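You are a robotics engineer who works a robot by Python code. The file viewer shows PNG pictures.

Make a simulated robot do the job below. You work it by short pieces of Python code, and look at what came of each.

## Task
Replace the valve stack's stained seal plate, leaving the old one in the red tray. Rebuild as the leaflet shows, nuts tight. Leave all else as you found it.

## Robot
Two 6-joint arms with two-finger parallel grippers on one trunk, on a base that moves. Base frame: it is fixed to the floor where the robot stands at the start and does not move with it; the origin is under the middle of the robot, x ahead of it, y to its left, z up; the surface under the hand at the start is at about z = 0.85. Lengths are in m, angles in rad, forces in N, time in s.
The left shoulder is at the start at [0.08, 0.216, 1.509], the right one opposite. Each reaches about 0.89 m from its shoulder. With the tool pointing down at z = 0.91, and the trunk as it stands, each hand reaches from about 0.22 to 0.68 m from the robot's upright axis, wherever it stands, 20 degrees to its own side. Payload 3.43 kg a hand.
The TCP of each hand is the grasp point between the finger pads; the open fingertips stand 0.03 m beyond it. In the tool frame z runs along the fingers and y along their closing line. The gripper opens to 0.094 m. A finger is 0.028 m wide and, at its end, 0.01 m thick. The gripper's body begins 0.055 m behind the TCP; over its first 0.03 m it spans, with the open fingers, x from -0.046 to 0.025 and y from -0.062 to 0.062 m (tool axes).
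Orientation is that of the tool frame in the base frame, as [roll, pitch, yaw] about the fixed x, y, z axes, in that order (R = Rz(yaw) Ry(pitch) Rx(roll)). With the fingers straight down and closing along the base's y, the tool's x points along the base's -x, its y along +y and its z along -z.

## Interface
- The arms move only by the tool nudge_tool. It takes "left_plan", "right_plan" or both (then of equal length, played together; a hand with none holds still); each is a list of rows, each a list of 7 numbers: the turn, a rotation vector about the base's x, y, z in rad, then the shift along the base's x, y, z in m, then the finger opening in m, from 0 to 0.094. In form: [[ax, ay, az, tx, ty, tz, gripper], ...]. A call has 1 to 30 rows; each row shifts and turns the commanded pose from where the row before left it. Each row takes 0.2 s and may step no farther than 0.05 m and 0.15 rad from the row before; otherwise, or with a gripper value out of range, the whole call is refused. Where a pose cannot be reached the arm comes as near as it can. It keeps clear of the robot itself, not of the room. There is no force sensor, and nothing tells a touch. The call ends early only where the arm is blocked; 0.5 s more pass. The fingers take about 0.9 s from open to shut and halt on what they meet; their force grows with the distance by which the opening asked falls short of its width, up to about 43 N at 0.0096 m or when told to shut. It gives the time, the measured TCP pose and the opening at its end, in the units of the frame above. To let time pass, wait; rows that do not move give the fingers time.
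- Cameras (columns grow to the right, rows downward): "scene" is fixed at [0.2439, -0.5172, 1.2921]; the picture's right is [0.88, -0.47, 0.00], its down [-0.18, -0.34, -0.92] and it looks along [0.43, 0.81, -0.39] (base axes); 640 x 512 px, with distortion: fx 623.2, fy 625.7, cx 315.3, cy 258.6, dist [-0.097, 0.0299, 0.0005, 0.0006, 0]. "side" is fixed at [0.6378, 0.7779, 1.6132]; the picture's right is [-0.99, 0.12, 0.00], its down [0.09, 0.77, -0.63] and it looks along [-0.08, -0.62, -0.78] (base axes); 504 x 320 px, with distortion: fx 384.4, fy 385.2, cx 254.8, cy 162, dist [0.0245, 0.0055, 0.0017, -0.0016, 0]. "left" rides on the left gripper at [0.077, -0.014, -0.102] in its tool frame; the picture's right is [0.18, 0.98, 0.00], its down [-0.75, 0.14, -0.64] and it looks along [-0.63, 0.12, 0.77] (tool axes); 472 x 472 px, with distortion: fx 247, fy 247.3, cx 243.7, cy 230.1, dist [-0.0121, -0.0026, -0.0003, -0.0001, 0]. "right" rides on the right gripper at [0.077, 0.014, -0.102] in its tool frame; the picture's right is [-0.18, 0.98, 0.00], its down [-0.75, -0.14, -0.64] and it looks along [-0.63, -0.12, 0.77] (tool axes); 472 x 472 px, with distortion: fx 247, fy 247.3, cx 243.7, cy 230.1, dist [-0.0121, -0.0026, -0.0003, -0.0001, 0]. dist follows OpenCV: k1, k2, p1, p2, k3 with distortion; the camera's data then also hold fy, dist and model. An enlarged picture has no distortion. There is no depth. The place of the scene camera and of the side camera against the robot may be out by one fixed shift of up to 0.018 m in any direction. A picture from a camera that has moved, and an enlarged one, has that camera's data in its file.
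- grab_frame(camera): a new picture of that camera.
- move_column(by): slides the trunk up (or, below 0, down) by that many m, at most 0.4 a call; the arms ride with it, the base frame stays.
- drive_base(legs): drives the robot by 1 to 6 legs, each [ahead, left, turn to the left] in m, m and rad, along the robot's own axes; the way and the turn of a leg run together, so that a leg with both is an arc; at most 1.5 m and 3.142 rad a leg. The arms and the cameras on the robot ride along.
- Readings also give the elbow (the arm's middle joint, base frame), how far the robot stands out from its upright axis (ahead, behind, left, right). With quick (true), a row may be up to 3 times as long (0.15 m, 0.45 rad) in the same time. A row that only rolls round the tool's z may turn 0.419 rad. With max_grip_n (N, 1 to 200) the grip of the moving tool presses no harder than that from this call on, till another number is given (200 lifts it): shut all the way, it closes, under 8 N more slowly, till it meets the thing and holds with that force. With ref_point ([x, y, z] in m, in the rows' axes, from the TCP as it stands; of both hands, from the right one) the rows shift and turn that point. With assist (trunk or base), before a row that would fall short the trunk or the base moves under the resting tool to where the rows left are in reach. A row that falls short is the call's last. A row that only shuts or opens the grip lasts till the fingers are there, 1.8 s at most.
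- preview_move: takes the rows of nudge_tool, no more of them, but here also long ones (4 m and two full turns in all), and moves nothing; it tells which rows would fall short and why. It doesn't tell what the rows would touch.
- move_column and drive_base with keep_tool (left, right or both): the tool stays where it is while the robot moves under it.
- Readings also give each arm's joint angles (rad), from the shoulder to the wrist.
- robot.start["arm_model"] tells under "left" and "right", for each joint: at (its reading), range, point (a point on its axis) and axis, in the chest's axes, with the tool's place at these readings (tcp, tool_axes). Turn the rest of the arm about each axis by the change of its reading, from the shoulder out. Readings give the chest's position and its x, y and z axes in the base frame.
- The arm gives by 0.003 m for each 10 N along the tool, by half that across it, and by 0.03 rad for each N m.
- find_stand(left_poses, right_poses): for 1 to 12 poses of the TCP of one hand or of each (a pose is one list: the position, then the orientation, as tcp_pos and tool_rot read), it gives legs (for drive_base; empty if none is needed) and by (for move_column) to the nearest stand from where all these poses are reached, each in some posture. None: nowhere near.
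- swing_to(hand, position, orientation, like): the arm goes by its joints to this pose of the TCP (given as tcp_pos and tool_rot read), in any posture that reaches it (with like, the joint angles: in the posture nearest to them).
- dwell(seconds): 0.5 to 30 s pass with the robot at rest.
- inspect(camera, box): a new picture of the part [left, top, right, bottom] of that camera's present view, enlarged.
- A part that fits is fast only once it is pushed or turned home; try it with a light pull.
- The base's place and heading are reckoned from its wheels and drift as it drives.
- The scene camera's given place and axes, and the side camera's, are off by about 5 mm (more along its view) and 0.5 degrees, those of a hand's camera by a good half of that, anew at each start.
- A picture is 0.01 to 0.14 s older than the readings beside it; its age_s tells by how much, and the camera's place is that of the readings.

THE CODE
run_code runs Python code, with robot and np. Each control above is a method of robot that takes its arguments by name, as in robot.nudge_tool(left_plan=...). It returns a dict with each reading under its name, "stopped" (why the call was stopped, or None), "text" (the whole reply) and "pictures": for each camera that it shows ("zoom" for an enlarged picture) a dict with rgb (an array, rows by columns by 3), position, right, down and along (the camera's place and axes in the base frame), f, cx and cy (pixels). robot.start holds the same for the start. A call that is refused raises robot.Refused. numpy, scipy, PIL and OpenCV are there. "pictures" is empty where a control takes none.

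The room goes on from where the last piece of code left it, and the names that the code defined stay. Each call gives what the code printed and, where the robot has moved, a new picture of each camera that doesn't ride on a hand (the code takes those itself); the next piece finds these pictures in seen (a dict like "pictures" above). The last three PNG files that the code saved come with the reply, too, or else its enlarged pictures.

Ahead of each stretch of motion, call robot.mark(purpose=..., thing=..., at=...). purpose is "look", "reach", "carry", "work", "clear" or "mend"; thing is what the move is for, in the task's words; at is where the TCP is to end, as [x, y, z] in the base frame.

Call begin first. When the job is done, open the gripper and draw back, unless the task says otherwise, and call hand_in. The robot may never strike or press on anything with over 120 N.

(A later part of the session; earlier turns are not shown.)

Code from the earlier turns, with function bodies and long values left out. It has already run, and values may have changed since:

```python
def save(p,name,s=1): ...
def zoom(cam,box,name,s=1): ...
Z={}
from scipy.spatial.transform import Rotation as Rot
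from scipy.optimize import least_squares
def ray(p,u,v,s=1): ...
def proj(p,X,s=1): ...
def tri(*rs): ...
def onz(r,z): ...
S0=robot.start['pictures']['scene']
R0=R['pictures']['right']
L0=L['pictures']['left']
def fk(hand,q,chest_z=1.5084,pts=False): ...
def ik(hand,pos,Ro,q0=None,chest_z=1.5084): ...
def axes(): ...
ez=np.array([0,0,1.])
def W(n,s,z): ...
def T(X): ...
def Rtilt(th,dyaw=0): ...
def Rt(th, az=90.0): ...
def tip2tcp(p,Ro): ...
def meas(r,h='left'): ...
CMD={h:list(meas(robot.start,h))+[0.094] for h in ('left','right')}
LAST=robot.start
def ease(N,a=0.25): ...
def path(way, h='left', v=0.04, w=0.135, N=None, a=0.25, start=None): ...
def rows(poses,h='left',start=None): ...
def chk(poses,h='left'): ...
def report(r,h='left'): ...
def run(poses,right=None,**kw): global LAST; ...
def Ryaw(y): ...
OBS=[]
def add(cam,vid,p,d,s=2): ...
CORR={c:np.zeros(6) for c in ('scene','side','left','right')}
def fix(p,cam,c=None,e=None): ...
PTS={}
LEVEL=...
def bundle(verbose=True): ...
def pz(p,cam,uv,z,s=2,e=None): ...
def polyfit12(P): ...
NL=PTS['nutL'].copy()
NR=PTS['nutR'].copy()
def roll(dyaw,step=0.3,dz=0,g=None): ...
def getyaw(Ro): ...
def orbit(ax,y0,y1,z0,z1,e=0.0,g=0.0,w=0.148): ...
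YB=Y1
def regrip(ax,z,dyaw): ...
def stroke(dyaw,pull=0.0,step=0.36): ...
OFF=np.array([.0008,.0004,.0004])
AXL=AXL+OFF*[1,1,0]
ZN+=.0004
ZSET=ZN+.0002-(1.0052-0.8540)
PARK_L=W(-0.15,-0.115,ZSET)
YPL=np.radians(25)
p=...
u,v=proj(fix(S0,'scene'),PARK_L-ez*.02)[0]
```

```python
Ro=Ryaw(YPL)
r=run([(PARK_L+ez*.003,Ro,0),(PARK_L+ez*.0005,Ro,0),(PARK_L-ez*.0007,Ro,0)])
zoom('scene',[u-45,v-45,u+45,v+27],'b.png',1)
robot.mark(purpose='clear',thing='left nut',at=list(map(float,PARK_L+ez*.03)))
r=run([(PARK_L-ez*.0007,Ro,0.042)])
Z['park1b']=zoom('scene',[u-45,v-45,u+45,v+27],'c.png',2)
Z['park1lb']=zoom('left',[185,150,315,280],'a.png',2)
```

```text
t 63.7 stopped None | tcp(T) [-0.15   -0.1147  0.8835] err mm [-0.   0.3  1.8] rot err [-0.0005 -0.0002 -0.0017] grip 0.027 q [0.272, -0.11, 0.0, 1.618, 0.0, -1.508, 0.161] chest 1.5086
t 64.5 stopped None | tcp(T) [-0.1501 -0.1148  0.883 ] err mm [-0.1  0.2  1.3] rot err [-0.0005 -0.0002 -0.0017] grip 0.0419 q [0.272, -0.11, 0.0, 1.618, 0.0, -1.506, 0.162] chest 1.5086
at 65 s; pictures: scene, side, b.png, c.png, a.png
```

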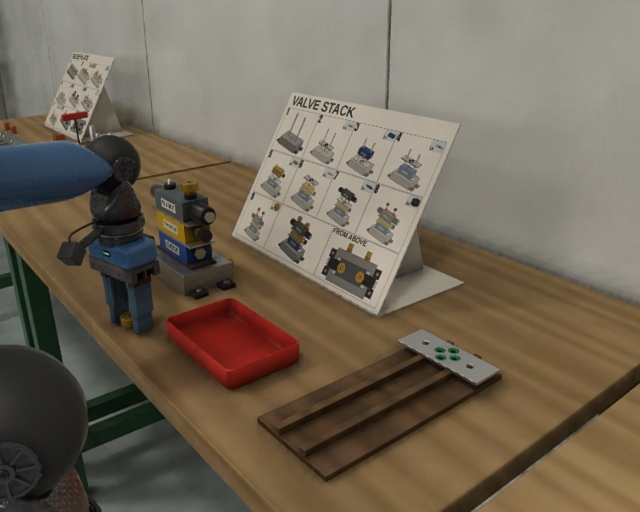

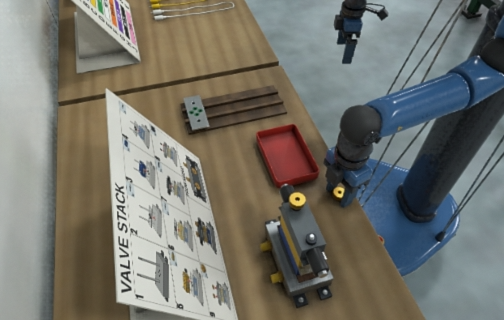

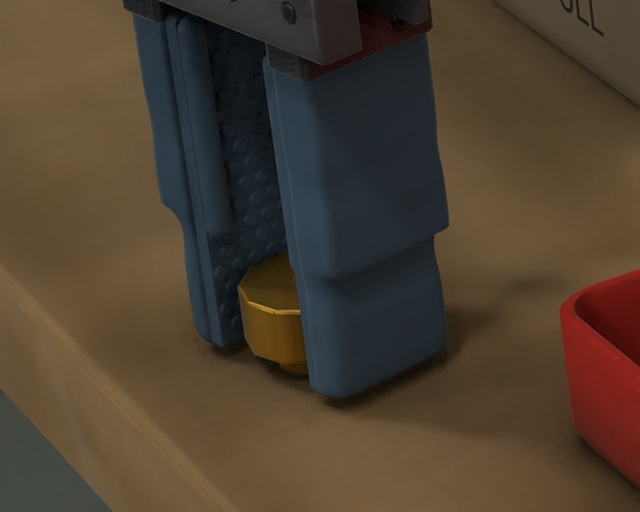

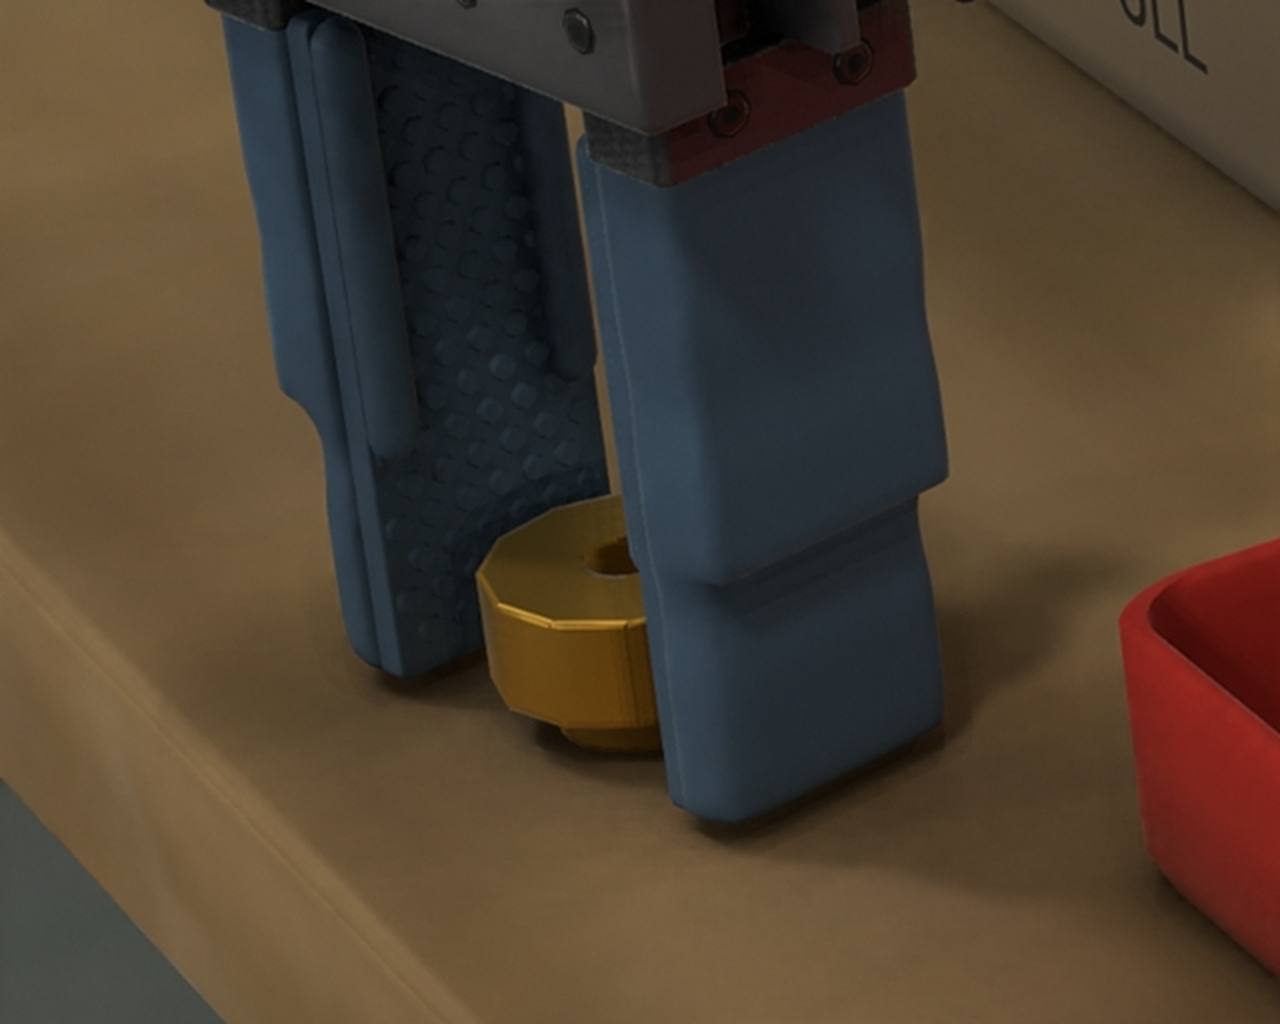

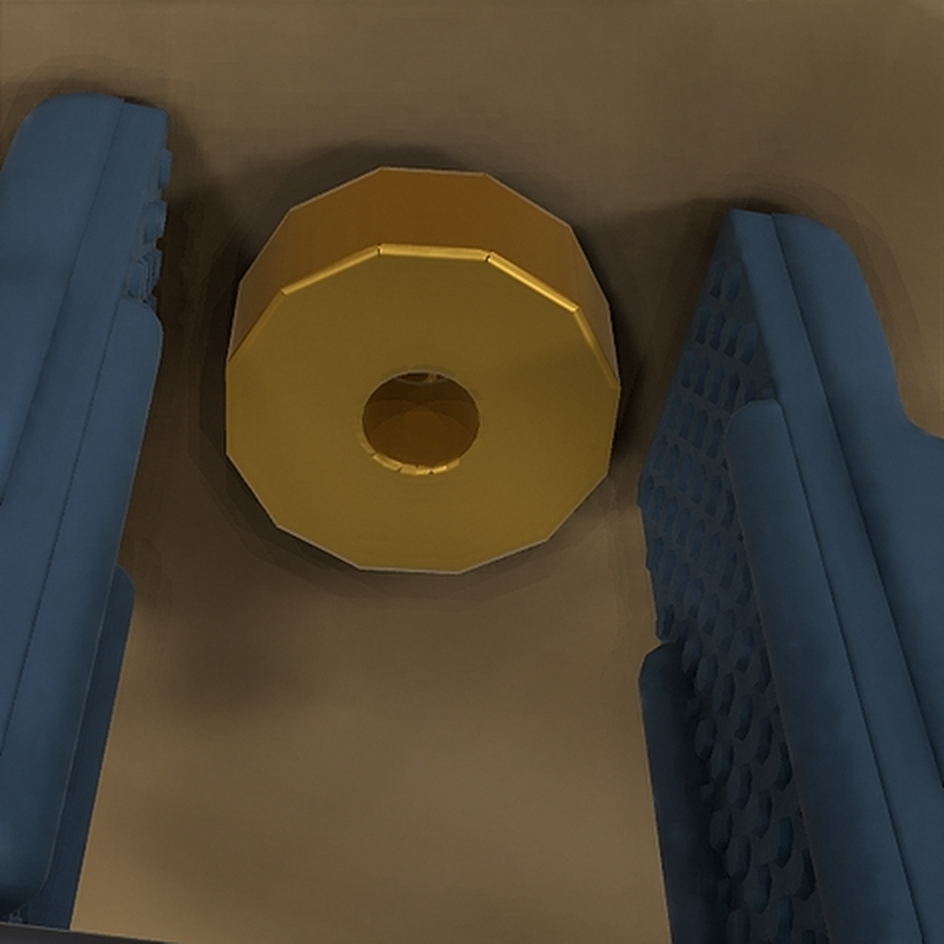

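```python
AXR=AXL+(NR-NL)*[1,1,0];YR0=np.radians(-134.5)
robot.mark(purpose='reach',thing='right nut',at=list(map(float,np.r_[AXR[:2],ZN])))
p=path([(PARK_L+ez*.028,Ryaw(YPL),.044,2),(W(-0.125,-0.085,0.98),Ryaw(YPL-0.8),.046),(W(-0.055,-0.052,1.055),Ryaw(YPL-1.9),.046),(np.r_[AXR[:2],1.059],Ryaw(YR0),.046)],a=0.15)
chk(p);r=run(p)
Z['v3']=zoom('left',[175,110,325,260],'a.png',2);V3=LAST
Z['sc_h3']=zoom('scene',[140,125,240,215],'b.png',2)
```

```text
left 26 rows; worst 0.0 at 0 min [ 0.27 -0.12  0.    1.58  0.   -2.   -2.76] max [ 0.41  0.36  0.    1.87  0.   -1.51  0.16]
t 70.2 stopped None | tcp(T) [-0.0013 -0.0366  1.0587] err mm [-0.6  0.8 -0.3] rot err [0.0004 0.0018 0.0009] grip 0.0458 q [0.408, 0.363, 0.0, 1.58, -0.002, -1.944, -2.756] chest 1.5086
at 70 s; pictures: scene, side, a.png, b.png
```

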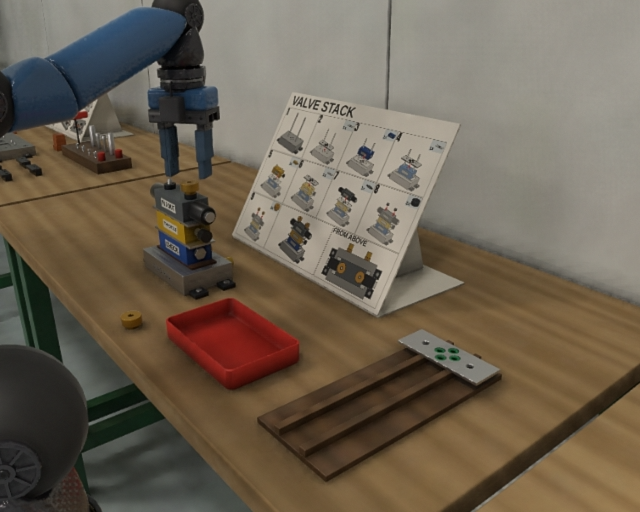

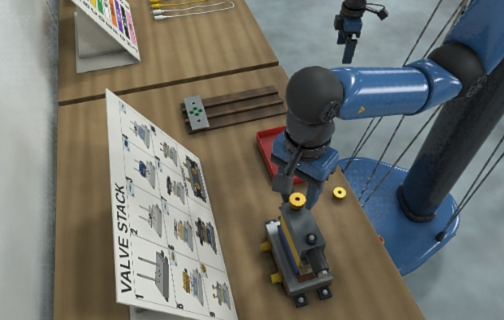

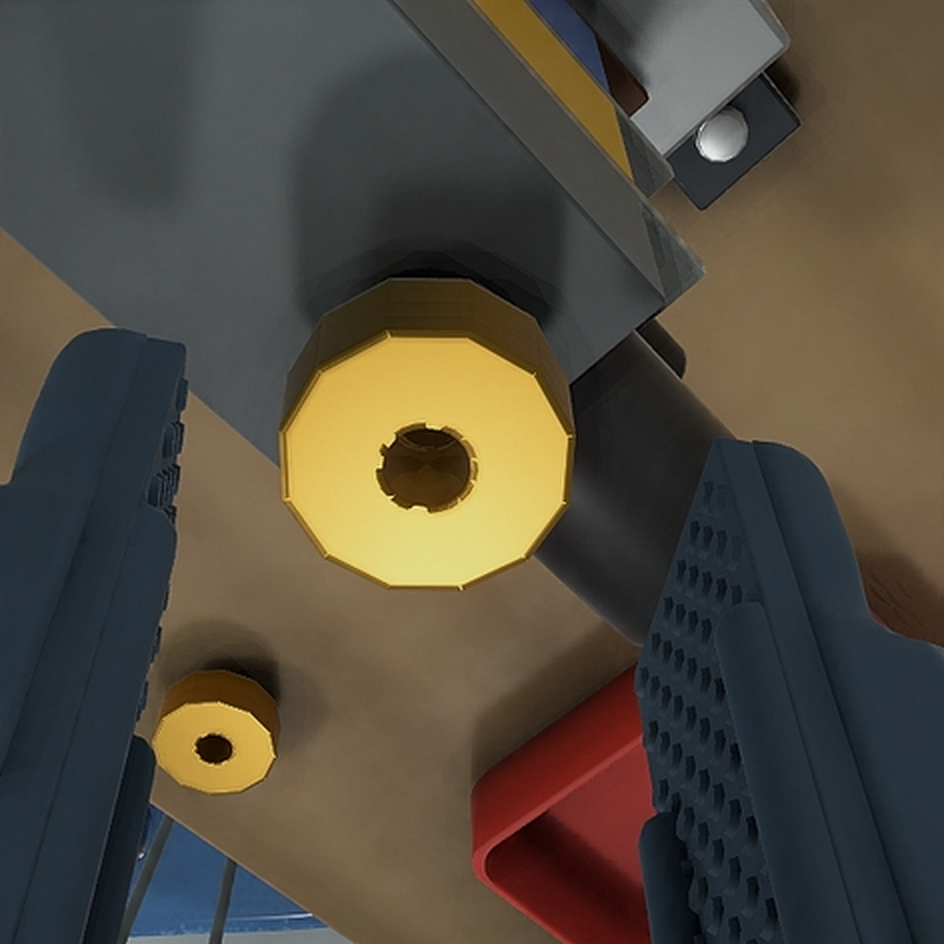

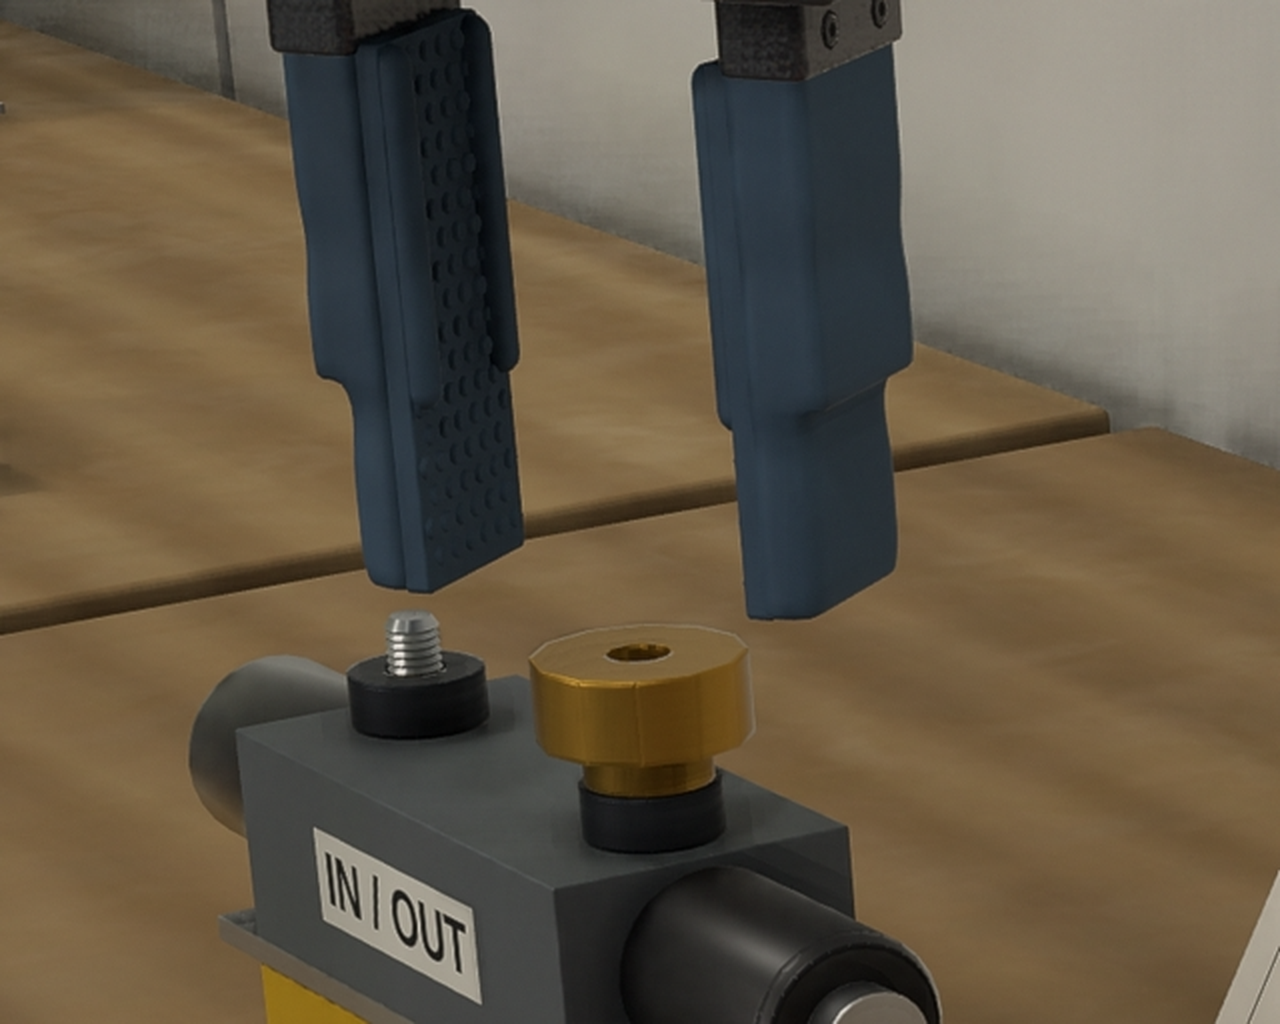

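```python
def camA(p):
    A=np.stack([p['right'],p['down'],p['along']],1);U,_,Vt=np.linalg.svd(A);return U@Vt
MNT={}
ms=[(meas(robot.start),L0),(meas(V3),Z['v3'])]
for (p0,R0_),pic in ms: print(R0_.T@(pic['position']-p0),Rot.from_matrix(R0_.T@camA(pic)).as_rotvec())
MNT['left']=(np.mean([R_.T@(pic['position']-p_) for (p_,R_),pic in ms],0),Rot.from_matrix([R_.T@camA(pic) for (p_,R_),pic in ms]).mean().as_matrix())
p0,R0_=meas(robot.start,'right');MNT['right']=(R0_.T@(R0['position']-p0),R0_.T@camA(R0))
def tcp_of(pic,h='left'):
    Ro=camA(pic)@MNT[h][1].T;return pic['position']-Ro@MNT[h][0],Ro
def applye(pose,e):
    return pose[0]+e[:3],Rot.from_rotvec(e[3:]).as_matrix()@pose[1]
def handcam(pic,pose,h='left',c=None):
    c=CORR[h] if c is None else c;A=pose[1]@MNT[h][1];q=dict(pic);q['position']=pose[0]+pose[1]@MNT[h][0]+A@c[:3]
    q['right'],q['down'],q['along']=(A@Rot.from_rotvec(c[3:]).as_matrix()).T;return q
POSE={'l0':tcp_of(L0),'l1':tcp_of(Z['v1a']),'l2':tcp_of(Z['v2a']),'r0':tcp_of(R0,'right'),'l3':tcp_of(Z['v3']),'pk':tcp_of(Z['park1lb']),'n2':tcp_of(Z['n2']),'n1':tcp_of(Z['n1'])}
TOBS=[]
def addt(cam,vid,pic,w,d,s=2):
    for k,uv in d.items(): TOBS.append((cam,vid,pic,w,k,uv,s))
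addt('scene','l2',Z['sc_h2'],.052,{(-1,-1):(470,636),(-1,1):(835,645),(1,-1):(538,595)})
addt('left','l2',Z['v2a'],.052,{(1,-1):(117,722),(1,1):(624,812)})
addt('scene','l3',Z['sc_h3'],.046,{(-1,-1):(429,592),(-1,1):(749,617),(1,-1):(524,544)})
addt('left','l3',Z['v3'],.046,{(1,-1):(186,345),(1,1):(716,438)})
addt('scene','pk',Z['park1b'],.042,{(1,1):(402,679),(1,-1):(672,803)})
addt('left','pk',Z['park1lb'],.042,{(1,-1):(168,111),(1,1):(729,210)})
addt('scene','l1',Z['sc_h1'],.0761,{(-1,1):(774,774),(1,1):(709,760),(-1,-1):(487,835)})
addt('scene','r0',Z['sc_gr'],.094,{(1,1):(472,836),(-1,1):(585,818)})
addt('left','l0',Z['l_st'],.094,{(1,-1):(199,45),(-1,-1):(208,338)})
add('left','l3',Z['v3'],dict(nutR=(427,468),vBR=(665,300),bBR=(788,41),tBR=(722,135),p1BR=(646,99),p2BR=(673,177),nut1=(214,748)))
add('left','pk',Z['park1lb'],dict(nut1=(421,421)))
add('scene','sc',Z['park1b'],dict(nut1=(624,556)))
OBS[:]=[o for o in OBS if not(o[1]=='l0' and o[3] in('bBL','p1BL','p2BL'))]
FP=np.array([.013,.0007,.03]);VERR={}
SIG={}
def bundle(verbose=True,show=None):
    global FP
    names=sorted({o[3] for o in OBS if len({x[1] for x in OBS if x[3]==o[3]})>1});cams=list(CORR);vs=sorted(POSE)
    def campic(cam,vid,pic,cc,ve):
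        return fix(pic,cam,cc[cam]) if cam in('scene','side') else handcam(pic,applye(POSE[vid],ve[vid]),cam,cc[cam])
    ve0={v:VERR.get(v,np.zeros(6)) for v in vs}
    X0=[PTS[n] if n in PTS else tri(*[ray(campic(o[0],o[1],o[2],CORR,ve0),*o[4:]) for o in OBS if o[3]==n])[0] for n in names]
    x0=np.r_[np.concatenate([CORR[c] for c in cams]),np.zeros(3),FP,np.concatenate([ve0[v] for v in vs]),np.ravel(X0)];k=30+6*len(vs)
    grp={};tg={}
    for o in OBS:
        if o[3] in names: grp.setdefault((o[0],o[1],id(o[2]),o[6]),[]).append(o)
    for o in TOBS: tg.setdefault((o[0],o[1],id(o[2]),o[6]),[]).append(o)
    def f(x,det=False):
        cc={c:x[6*i:6*i+6] for i,c in enumerate(cams)};sh=x[24:27];fp=x[27:30];ve={v:x[30+6*i:36+6*i] for i,v in enumerate(vs)};X=x[k:].reshape(-1,3);res=[];D=[]
        for (cam,vid,_,s),os in grp.items():
            e=proj(campic(cam,vid,os[0][2],cc,ve),X[[names.index(o[3]) for o in os]],s)-np.array([o[4:6] for o in os]);res.append(e.ravel()/1.5);D+=[(vid,o[3],ee.round(1)) for o,ee in zip(os,e)]
        for (cam,vid,_,s),os in tg.items():
            p,Ro=applye(POSE[vid],ve[vid]);Y=np.array([[o[4][0]*fp[0],o[4][1]*(o[3]/2+fp[1]),fp[2]] for o in os])
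            e=proj(campic(cam,vid,os[0][2],cc,ve),p+Y@Ro.T,s)-np.array([o[5] for o in os]);res.append(e.ravel()/2.5);D+=[(cam,vid,o[4],ee.round(1)) for o,ee in zip(os,e)]
        for c in cams:
            if c in('scene','side'): res+=[(cc[c][:3]-camA(robot.start['pictures'][c]).T@sh)/[.004,.004,.007],cc[c][3:]/.007]
            else: res+=[cc[c][:3]/.0025,cc[c][3:]/.004]
        res+=[sh/.009,(fp-[.013,.0007,.03])/[.001,.001,.001]]+[ve[v]/SIG.get(v,[.0006,.0006,.0006,.0015,.0015,.0015]) for v in vs]
        for g in LEVEL:
            z=np.array([X[names.index(n),2] for n in g if n in names])
            if len(z)>1: res.append((z-z.mean())/.0002)
        return D if det else np.concatenate(res)
    s=least_squares(f,x0,loss='soft_l1',f_scale=2,x_scale=1e-3);x=s.x
    for i,c in enumerate(cams): CORR[c]=x[6*i:6*i+6].copy()
    for i,v in enumerate(vs): VERR[v]=x[30+6*i:36+6*i].copy()
    FP=x[27:30].copy();X=x[k:].reshape(-1,3);sd=np.sqrt(np.diag(np.linalg.pinv(s.jac.T@s.jac)))
    for n,p in zip(names,X): PTS[n]=p
    if verbose:
        print('cost',s.cost,len(s.fun),'FP',FP);print({c:(CORR[c]*1e3).round(1) for c in cams},'sd left',(sd[12:18]*1e3).round(1));print({v:(VERR[v]*1e3).round(1) for v in vs})
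        print('big',[d for d in f(x,True) if np.abs(d[-1]).max()>3.5])
        for i,n in enumerate(names):
            if show is None or n in show: print(n,PTS[n],T(PTS[n]),(sd[k+3*i:][:3]*1e3).round(1))
del POSE['n1'],POSE['n2']
bundle();print('AXL',T(AXL),'AXR',T(AXR))
```

```text
[ 0.0774 -0.0138 -0.103 ] [-0.5792 -0.4819  1.3243]
[ 0.0772 -0.0141 -0.1027] [-0.5797 -0.4818  1.3263]
cost 38.85096990624487 318 FP [0.0137 0.0009 0.0285]
{'scene': array([-0.1,  9.3,  8.4,  5.3,  1.3,  5.1]), 'side': array([ 2.4,  4.5,  7.6, -2.4,  0. , -0.8]), 'left': array([ 0. , -1.7,  5.8,  3.5,  0.1, -0.3]), 'right': array([-1.9, -2.2,  2.6,  1.3, -1.8, -3.3])} sd left [0.2 0.8 1.  1.5 1.5 1.5]
{'l0': array([-0.1,  0. , -0.1,  0.2,  0.1, -0.2]), 'l1': array([-0.6,  0.6, -0.3, -0.1, -0.6,  0.6]), 'l2': array([ 0.5, -0.6,  0.2,  1.6, -0.2, -0.8]), 'l3': array([ 0.3, -0.2, -0.3, -1.3,  0.2, -0.2]), 'pk': array([-0.6,  0.3,  0.4, -0. ,  0.1,  0.1]), 'r0': array([ 0.5, -0.2,  0.1, -0.3,  0.1,  0.1])}
big [('sd', 'tBR', array([0.9, 4.2]))]
NBL [0.7145 0.0648 0.8728] [ 0.1351 -0.4067  0.8728] [0.9 1.  1.4]
NBR [ 0.7372 -0.0604  0.8727] [ 0.1346 -0.534   0.8727] [1.  1.2 1.4]
NFL [0.6698 0.0567 0.8726] [ 0.0897 -0.4065  0.8726] [0.8 1.  1.3]
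NFR [ 0.6923 -0.0687  0.8727] [ 0.089  -0.534   0.8727] [1.  1.2 1.4]
NholeL [0.6972 0.0337 0.8728] [ 0.1124 -0.4342  0.8728] [0.9 1.  1.4]
NholeR [ 0.7101 -0.0371  0.8729] [ 0.1122 -0.5061  0.8729] [1.  1.1 1.4]
bBL [0.5367 0.5208 0.8848] [0.0434 0.074  0.8848] [0.5 0.5 1.3]
bBR [0.5636 0.3739 0.8847] [ 0.043  -0.0753  0.8847] [0.4 0.5 1.3]
bFL [0.4499 0.5041 0.8849] [-0.045   0.0734  0.8849] [0.4 0.4 1.3]
bFR [0.4768 0.3585 0.8849] [-0.0451 -0.0747  0.8849] [0.4 0.5 1.3]
nut1 [0.3801 0.2996 0.8685] [-0.1509 -0.1149  0.8685] [0.4 0.5 1.3]
nutL [0.5    0.4749 1.0195] [-0.0011  0.0356  1.0195] [0.4 0.4 1.3]
nutR [0.5129 0.4039 1.0195] [-0.0013 -0.0366  1.0195] [0.3 0.4 1.2]
p1BL [0.5179 0.5063 0.8895] [0.0223 0.0632 0.8895] [0.5 0.5 1.3]
p1BR [0.5403 0.3804 0.8895] [ 0.0214 -0.0647  0.8895] [0.4 0.5 1.3]
p1FL [0.4729 0.4979 0.8895] [-0.0235  0.0631  0.8895] [0.4 0.4 1.3]
p1FR [0.4962 0.3728 0.8895] [-0.0235 -0.0641  0.8895] [0.4 0.5 1.3]
p2BR [0.5404 0.3803 0.9257] [ 0.0214 -0.0647  0.9257] [0.4 0.4 1.3]
p2FL [0.4729 0.4978 0.9254] [-0.0235  0.0631  0.9254] [0.4 0.4 1.3]
p2FR [0.4958 0.3727 0.9254] [-0.0238 -0.0641  0.9254] [0.4 0.5 1.3]
p3FL [0.4727 0.4978 0.9613] [-0.0237  0.0631  0.9613] [0.4 0.4 1.3]
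p3FR [0.4958 0.3727 0.9613] [-0.0238 -0.0641  0.9613] [0.3 0.4 1.3]
tBL [0.516  0.5294 0.8615] [0.0246 0.0863 0.8615] [0.4 0.5 1.3]
tBR [0.5469 0.3577 0.8614] [ 0.0237 -0.0882  0.8614] [0.4 0.5 1.3]
tFL [0.4668 0.5204 0.8615] [-0.0254  0.0864  0.8615] [0.4 0.4 1.3]
vBL [0.5199 0.4924 0.9932] [0.0217 0.0491 0.9932] [0.4 0.4 1.3]
vBR [0.5378 0.3945 0.9933] [ 0.0215 -0.0504  0.9933] [0.4 0.4 1.3]
vFL [0.4753 0.4843 0.9931] [-0.0236  0.0493  0.9931] [0.3 0.4 1.3]
vFR [0.4934 0.3865 0.9932] [-0.0237 -0.0502  0.9932] [0.3 0.4 1.2]
AXL [-0.0006  0.0349  0.    ] AXR [-0.0007 -0.0374  0.    ]
at 70 s; pictures: none, as the robot has not moved
```

```python
C=W(-0.0008,-0.0006,0);AXL=W(0,.036,0);AXR=W(0,-.036,0);print(C)
YR0=np.radians(-124.5);g=np.r_[AXR[:2],ZN]
r=run(path([(g,Ryaw(YR0),.039)],v=0.012))
Z['r1o']=zoom('left',[185,170,315,300],'a.png',2)
robot.mark(purpose='work',thing='right nut',at=list(map(float,g)))
r=stroke(np.radians(315),0,0.3)
Z['r1']=zoom('left',[185,170,315,300],'c.png',2)
zoom('scene',[135,150,225,222],'b.png',2)
```

```text
[0.5069 0.4394 0.    ]
t 71.2 stopped None | tcp(T) [ 0.0006 -0.0355  1.0329] err mm [ 0.6  0.5 -0.5] rot err [ 0.0015  0.0021 -0.0027] grip 0.0389 q [0.412, 0.351, 0.0, 1.515, 0.0, -1.868, -2.588] chest 1.5086
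t 76.7 stopped None | tcp(T) [ 0.0005 -0.0378  1.0342] err mm [ 0.5 -1.8  0.8] rot err [-0.0019  0.0017 -0.0003] grip 0.0288 q [0.41, 0.351, 0.0, 1.52, 0.0, -1.873, 2.913] chest 1.5086
at 77 s; pictures: scene, side, a.png, c.png, b.png
```

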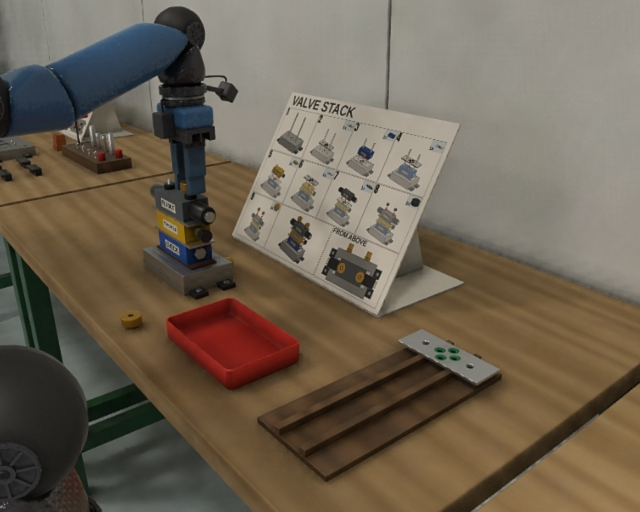

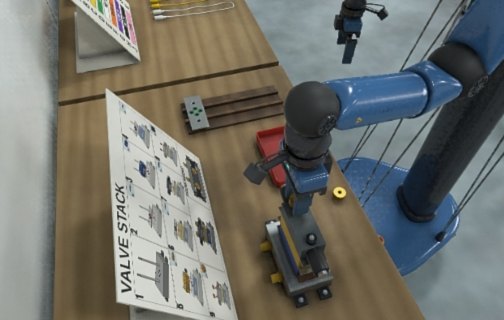

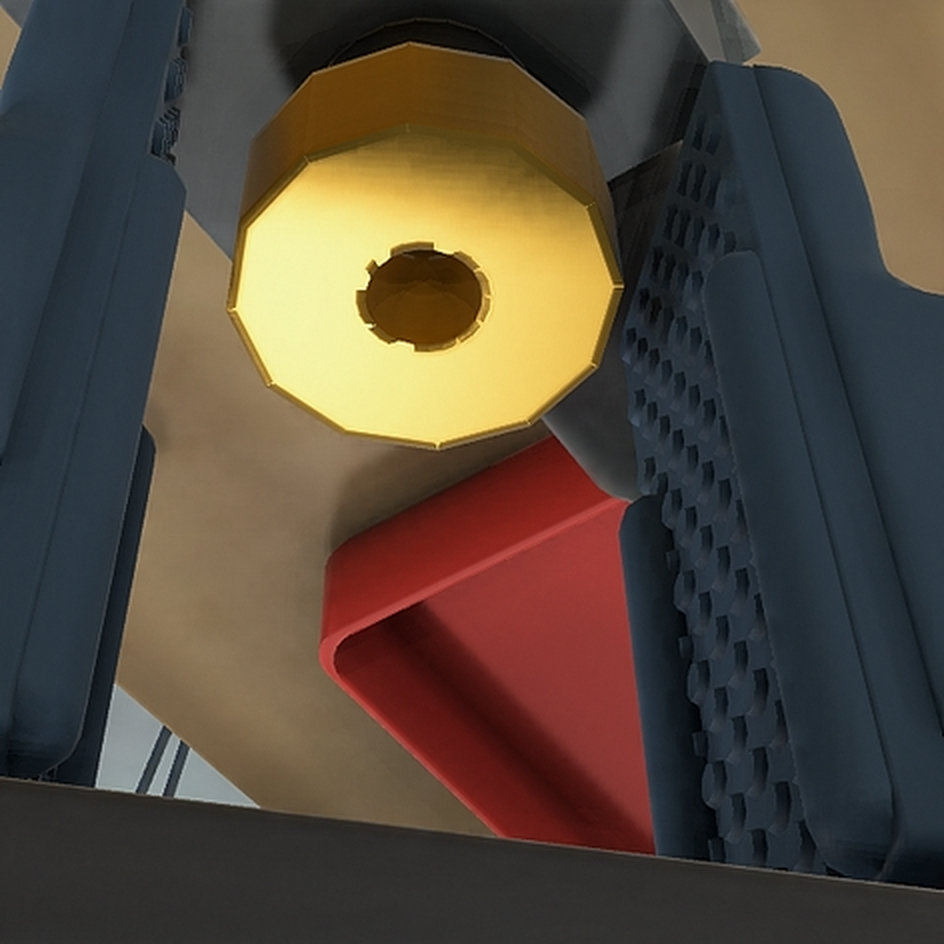

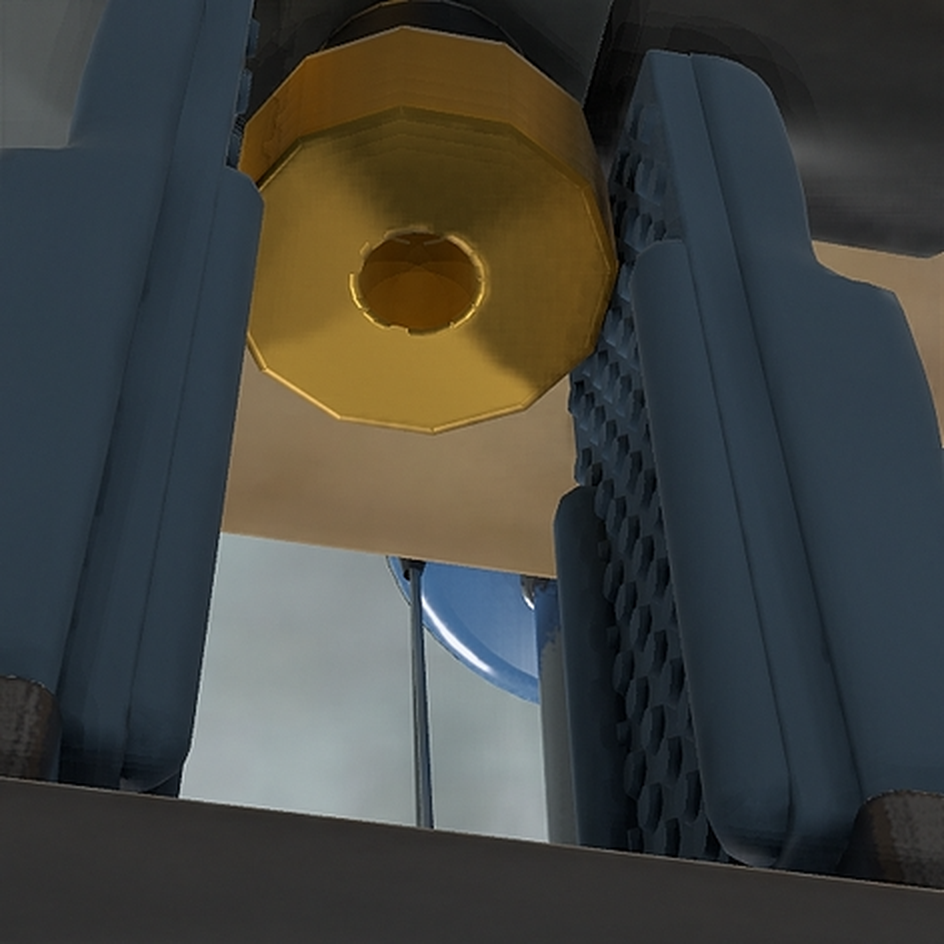

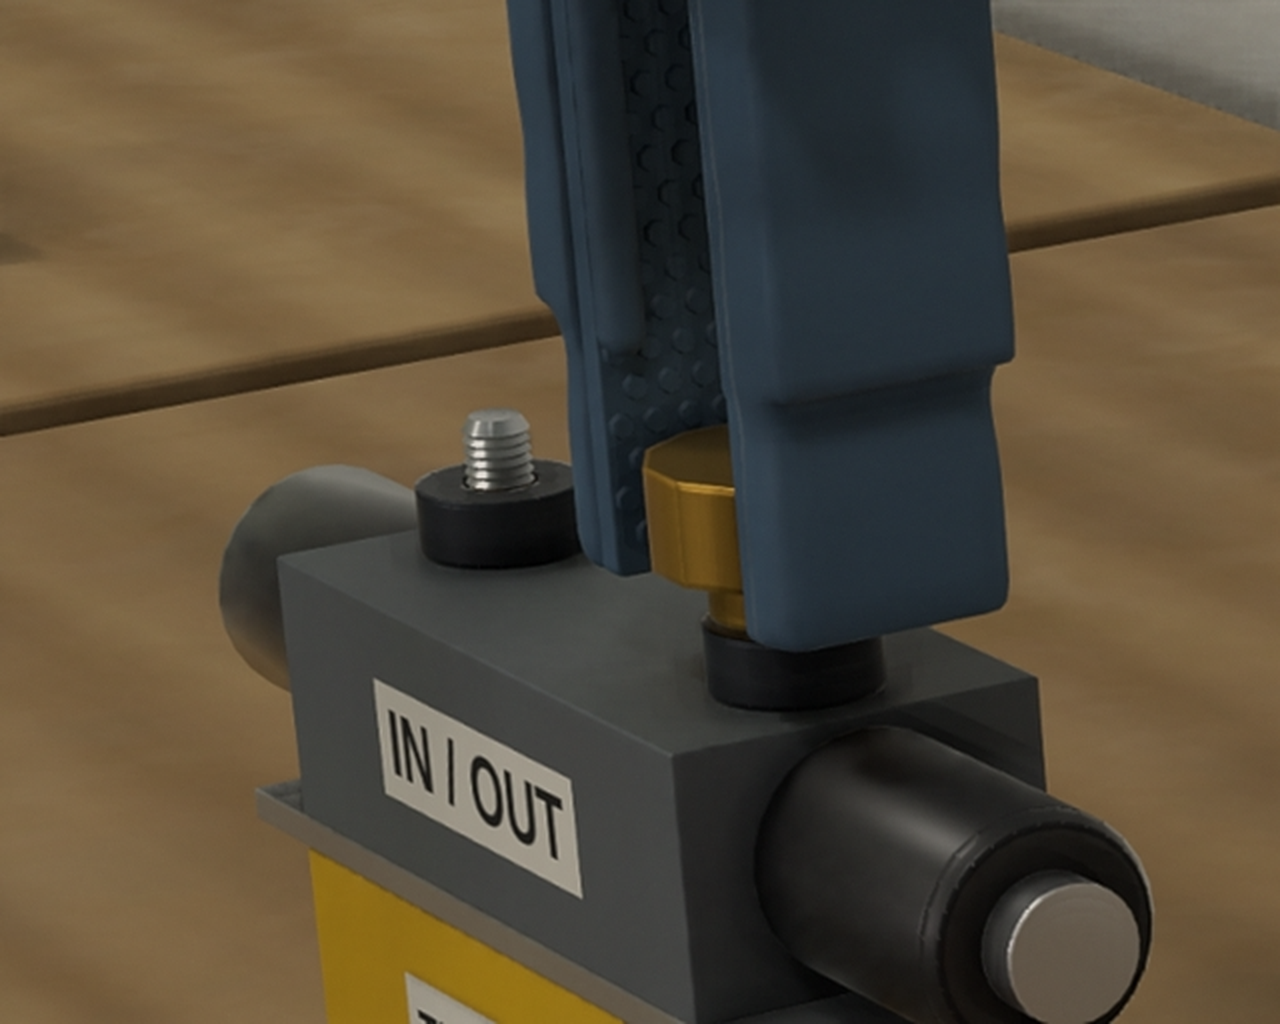

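```python
for i in range(4):
    regrip(AXR,ZN+.0012+.00115*i,-np.radians(330))
    r=stroke(np.radians(330),0.004 if i==3 else 0)
    if r['stopped'] or not 0.025<r['left_grip_width']<0.031: break
Z['r5']=zoom('left',[185,170,315,300],'c.png',2)
zoom('scene',[135,150,225,222],'b.png',2)
```

```text
t 81.2 stopped None | tcp(T) [ 0.0001 -0.0365  1.0351] err mm [ 0.1 -0.5  0.5] rot err [-0.0025  0.0005 -0.0009] grip 0.0392 q [0.412, 0.349, 0.0, 1.525, 0.002, -1.874, -2.848] chest 1.5086
t 86.2 stopped None | tcp(T) [-0.0003 -0.0359  1.0362] err mm [-0.3  0.1  1.6] rot err [-0.0017  0.0007  0.0007] grip 0.0267 q [0.41, 0.349, 0.0, 1.531, 0.002, -1.878, 2.915] chest 1.5086
t 90.8 stopped None | tcp(T) [ 0.0003 -0.0362  1.0358] err mm [ 0.3 -0.2  0.1] rot err [ 0.0008  0.0046 -0.0049] grip 0.0389 q [0.41, 0.349, 0.0, 1.529, -0.003, -1.88, -2.852] chest 1.5086
t 95.7 stopped None | tcp(T) [ 0.0002 -0.0367  1.0372] err mm [ 0.2 -0.7  1.4] rot err [ 0.0026  0.0005 -0.0073] grip 0.0289 q [0.408, 0.347, 0.0, 1.532, -0.003, -1.878, 2.909] chest 1.5086
t 100.3 stopped None | tcp(T) [ 0.0005 -0.0349  1.0357] err mm [ 0.5  1.1 -1.2] rot err [-0.0011  0.0004 -0.0019] grip 0.0386 q [0.412, 0.349, 0.0, 1.531, 0.0, -1.88, -2.85] chest 1.5086
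t 105.3 stopped None | tcp(T) [ 0.0007 -0.0361  1.0364] err mm [ 0.7 -0.1 -0.5] rot err [ 0.0008 -0.0009 -0.0023] grip 0.0287 q [0.41, 0.349, 0.0, 1.532, 0.002, -1.88, 2.911] chest 1.5087
t 109.8 stopped None | tcp(T) [ 0.0002 -0.0356  1.039 ] err mm [0.2 0.4 1. ] rot err [ 0.0044 -0.0028 -0.0069] grip 0.0387 q [0.41, 0.347, 0.0, 1.539, -0.003, -1.881, -2.852] chest 1.5086
t 115.4 stopped None | tcp(T) [ 0.0004 -0.0358  1.0408] err mm [ 0.4  0.2 -1.2] rot err [ 0.0021 -0.0027 -0.0083] grip 0.0271 q [0.412, 0.347, 0.0, 1.546, 0.003, -1.89, 2.906] chest 1.509
at 115 s; pictures: scene, side, c.png, b.png
```

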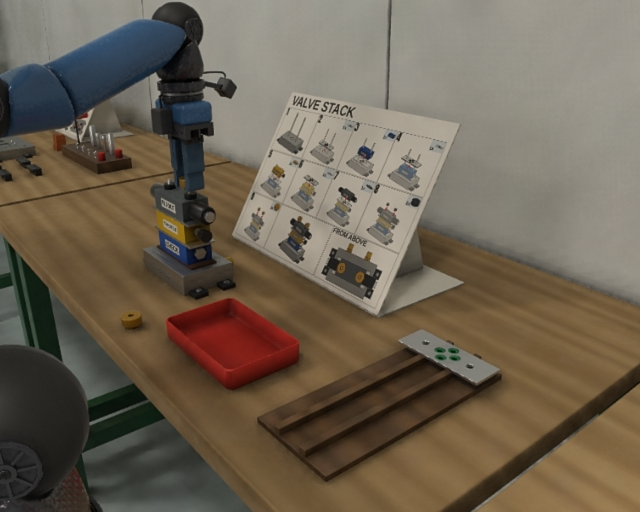

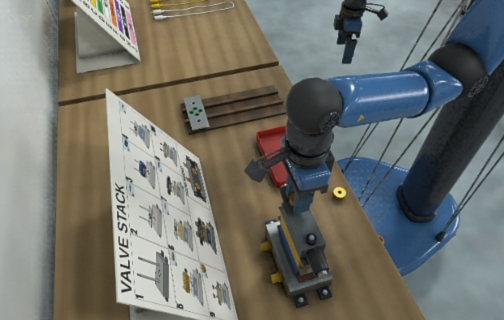

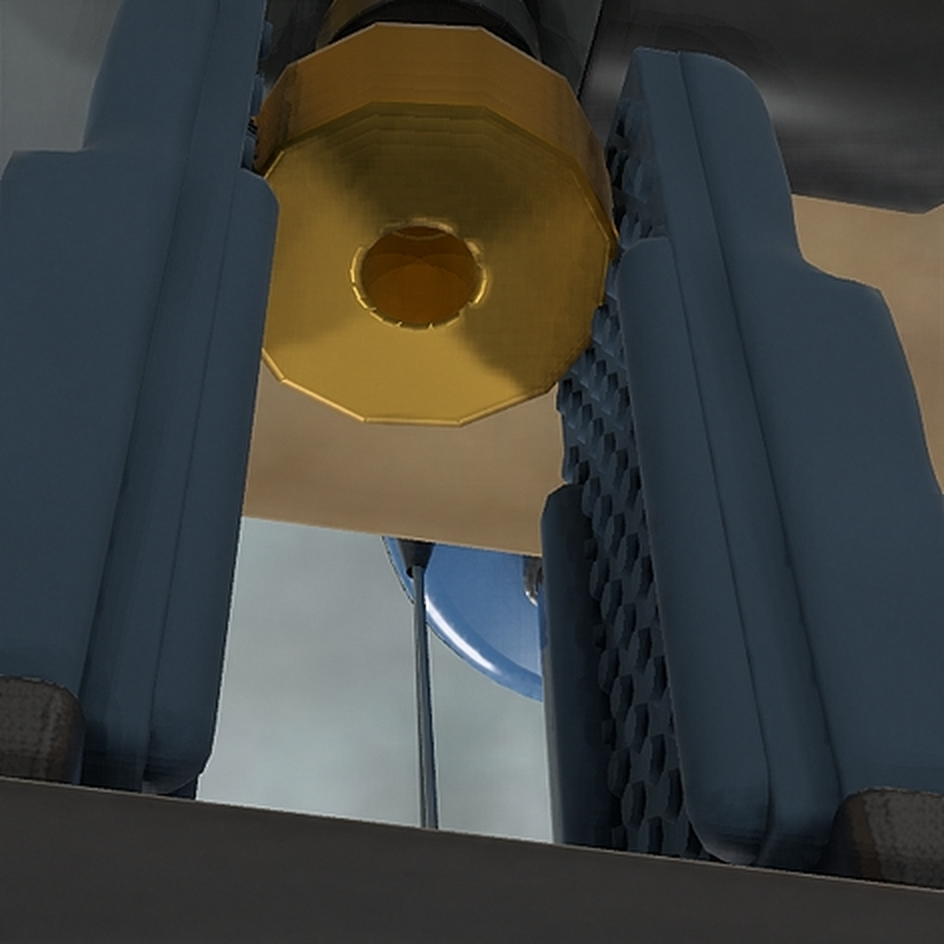

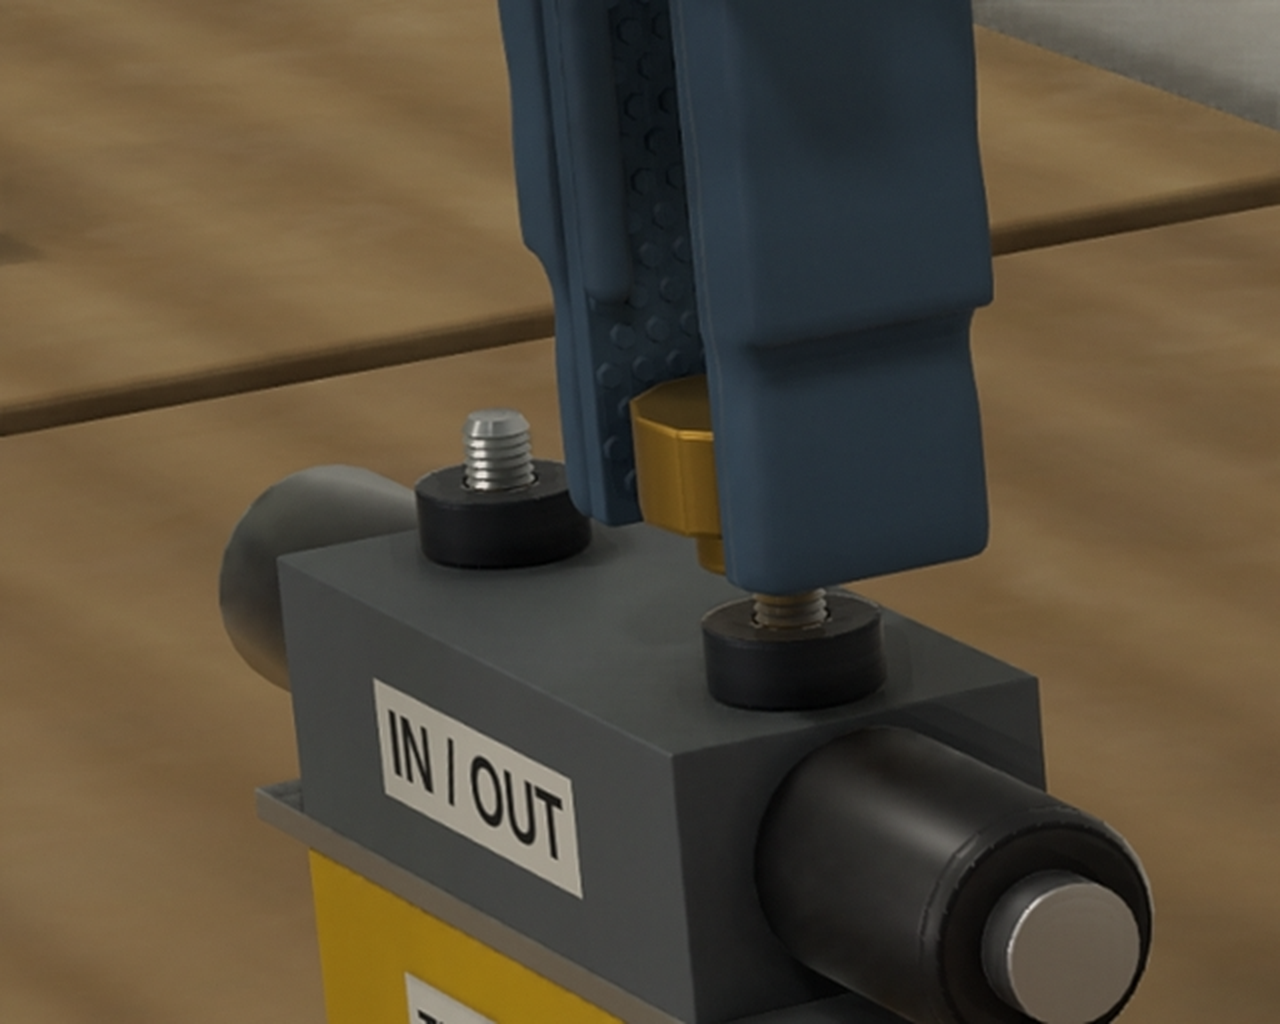

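```python
PARK_R=W(-0.092,-0.122,ZSET);YE=getyaw(CMD['left'][1])%(2*np.pi);print(np.degrees(YE))
robot.mark(purpose='carry',thing='right nut',at=list(map(float,PARK_R)))
p0,Ro,_=CMD['left']
r=run([(p0+ez*.003,Ro,0),(p0+ez*.006,Ro,0)])
if r['left_tcp_pos'][2]>CMD['left'][0][2]-0.003:
    YPR=np.radians(10)
    p=path([(np.r_[AXR[:2],1.055],Ryaw(YE-.1),0,2),(W(-0.05,-0.055,1.048),Ryaw(YE-0.8),0),(W(-0.095,-0.11,0.975),Ryaw(YE-2.0),0),(PARK_R+ez*.025,Ryaw(YPR+.1),0),(PARK_R-ez*.0004,Ryaw(YPR),0,4)],a=0.15)
    chk(p);r=run(p)
    u,v=proj(fix(S0,'scene'),PARK_R-ez*.02)[0]
    zoom('scene',[u-45,v-45,u+45,v+27],'b.png',2)
    Z['park2l']=zoom('left',[185,150,315,280],'a.png',1)
    Z['st2']=zoom('scene',[135,160,225,232],'c.png',2)
```

```text
190.5000000000002
t 116.1 stopped None | tcp(T) [-0.0013 -0.0361  1.0476] err mm [-1.3 -0.1 -0.4] rot err [ 0.0041 -0.0023 -0.0103] grip 0.0271 q [0.412, 0.349, 0.0, 1.566, 0.002, -1.913, 2.902] chest 1.509
left 31 rows; worst 0.0 at 0 min [ 0.24  0.03  0.    1.44  0.   -1.97 -0.06] max [ 0.41  0.36  0.    1.81  0.   -1.49  2.91]
t 122.6 stopped None | tcp(T) [-0.0916 -0.1205  0.8822] err mm [ 0.4  1.5 -0.7] rot err [-0.0001  0.004  -0.0076] grip 0.0271 q [0.239, 0.056, 0.0, 1.438, 0.0, -1.499, -0.068] chest 1.5078
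t 123.0 stopped None | tcp(T) [-0.0916 -0.1212  0.8821] err mm [0.4 0.8 0.1] rot err [-0.0001  0.004  -0.0039] grip 0.0271 q [0.239, 0.052, 0.0, 1.443, 0.0, -1.499, -0.068] chest 1.5078
at 123 s; pictures: scene, side, b.png, a.png, c.png
```

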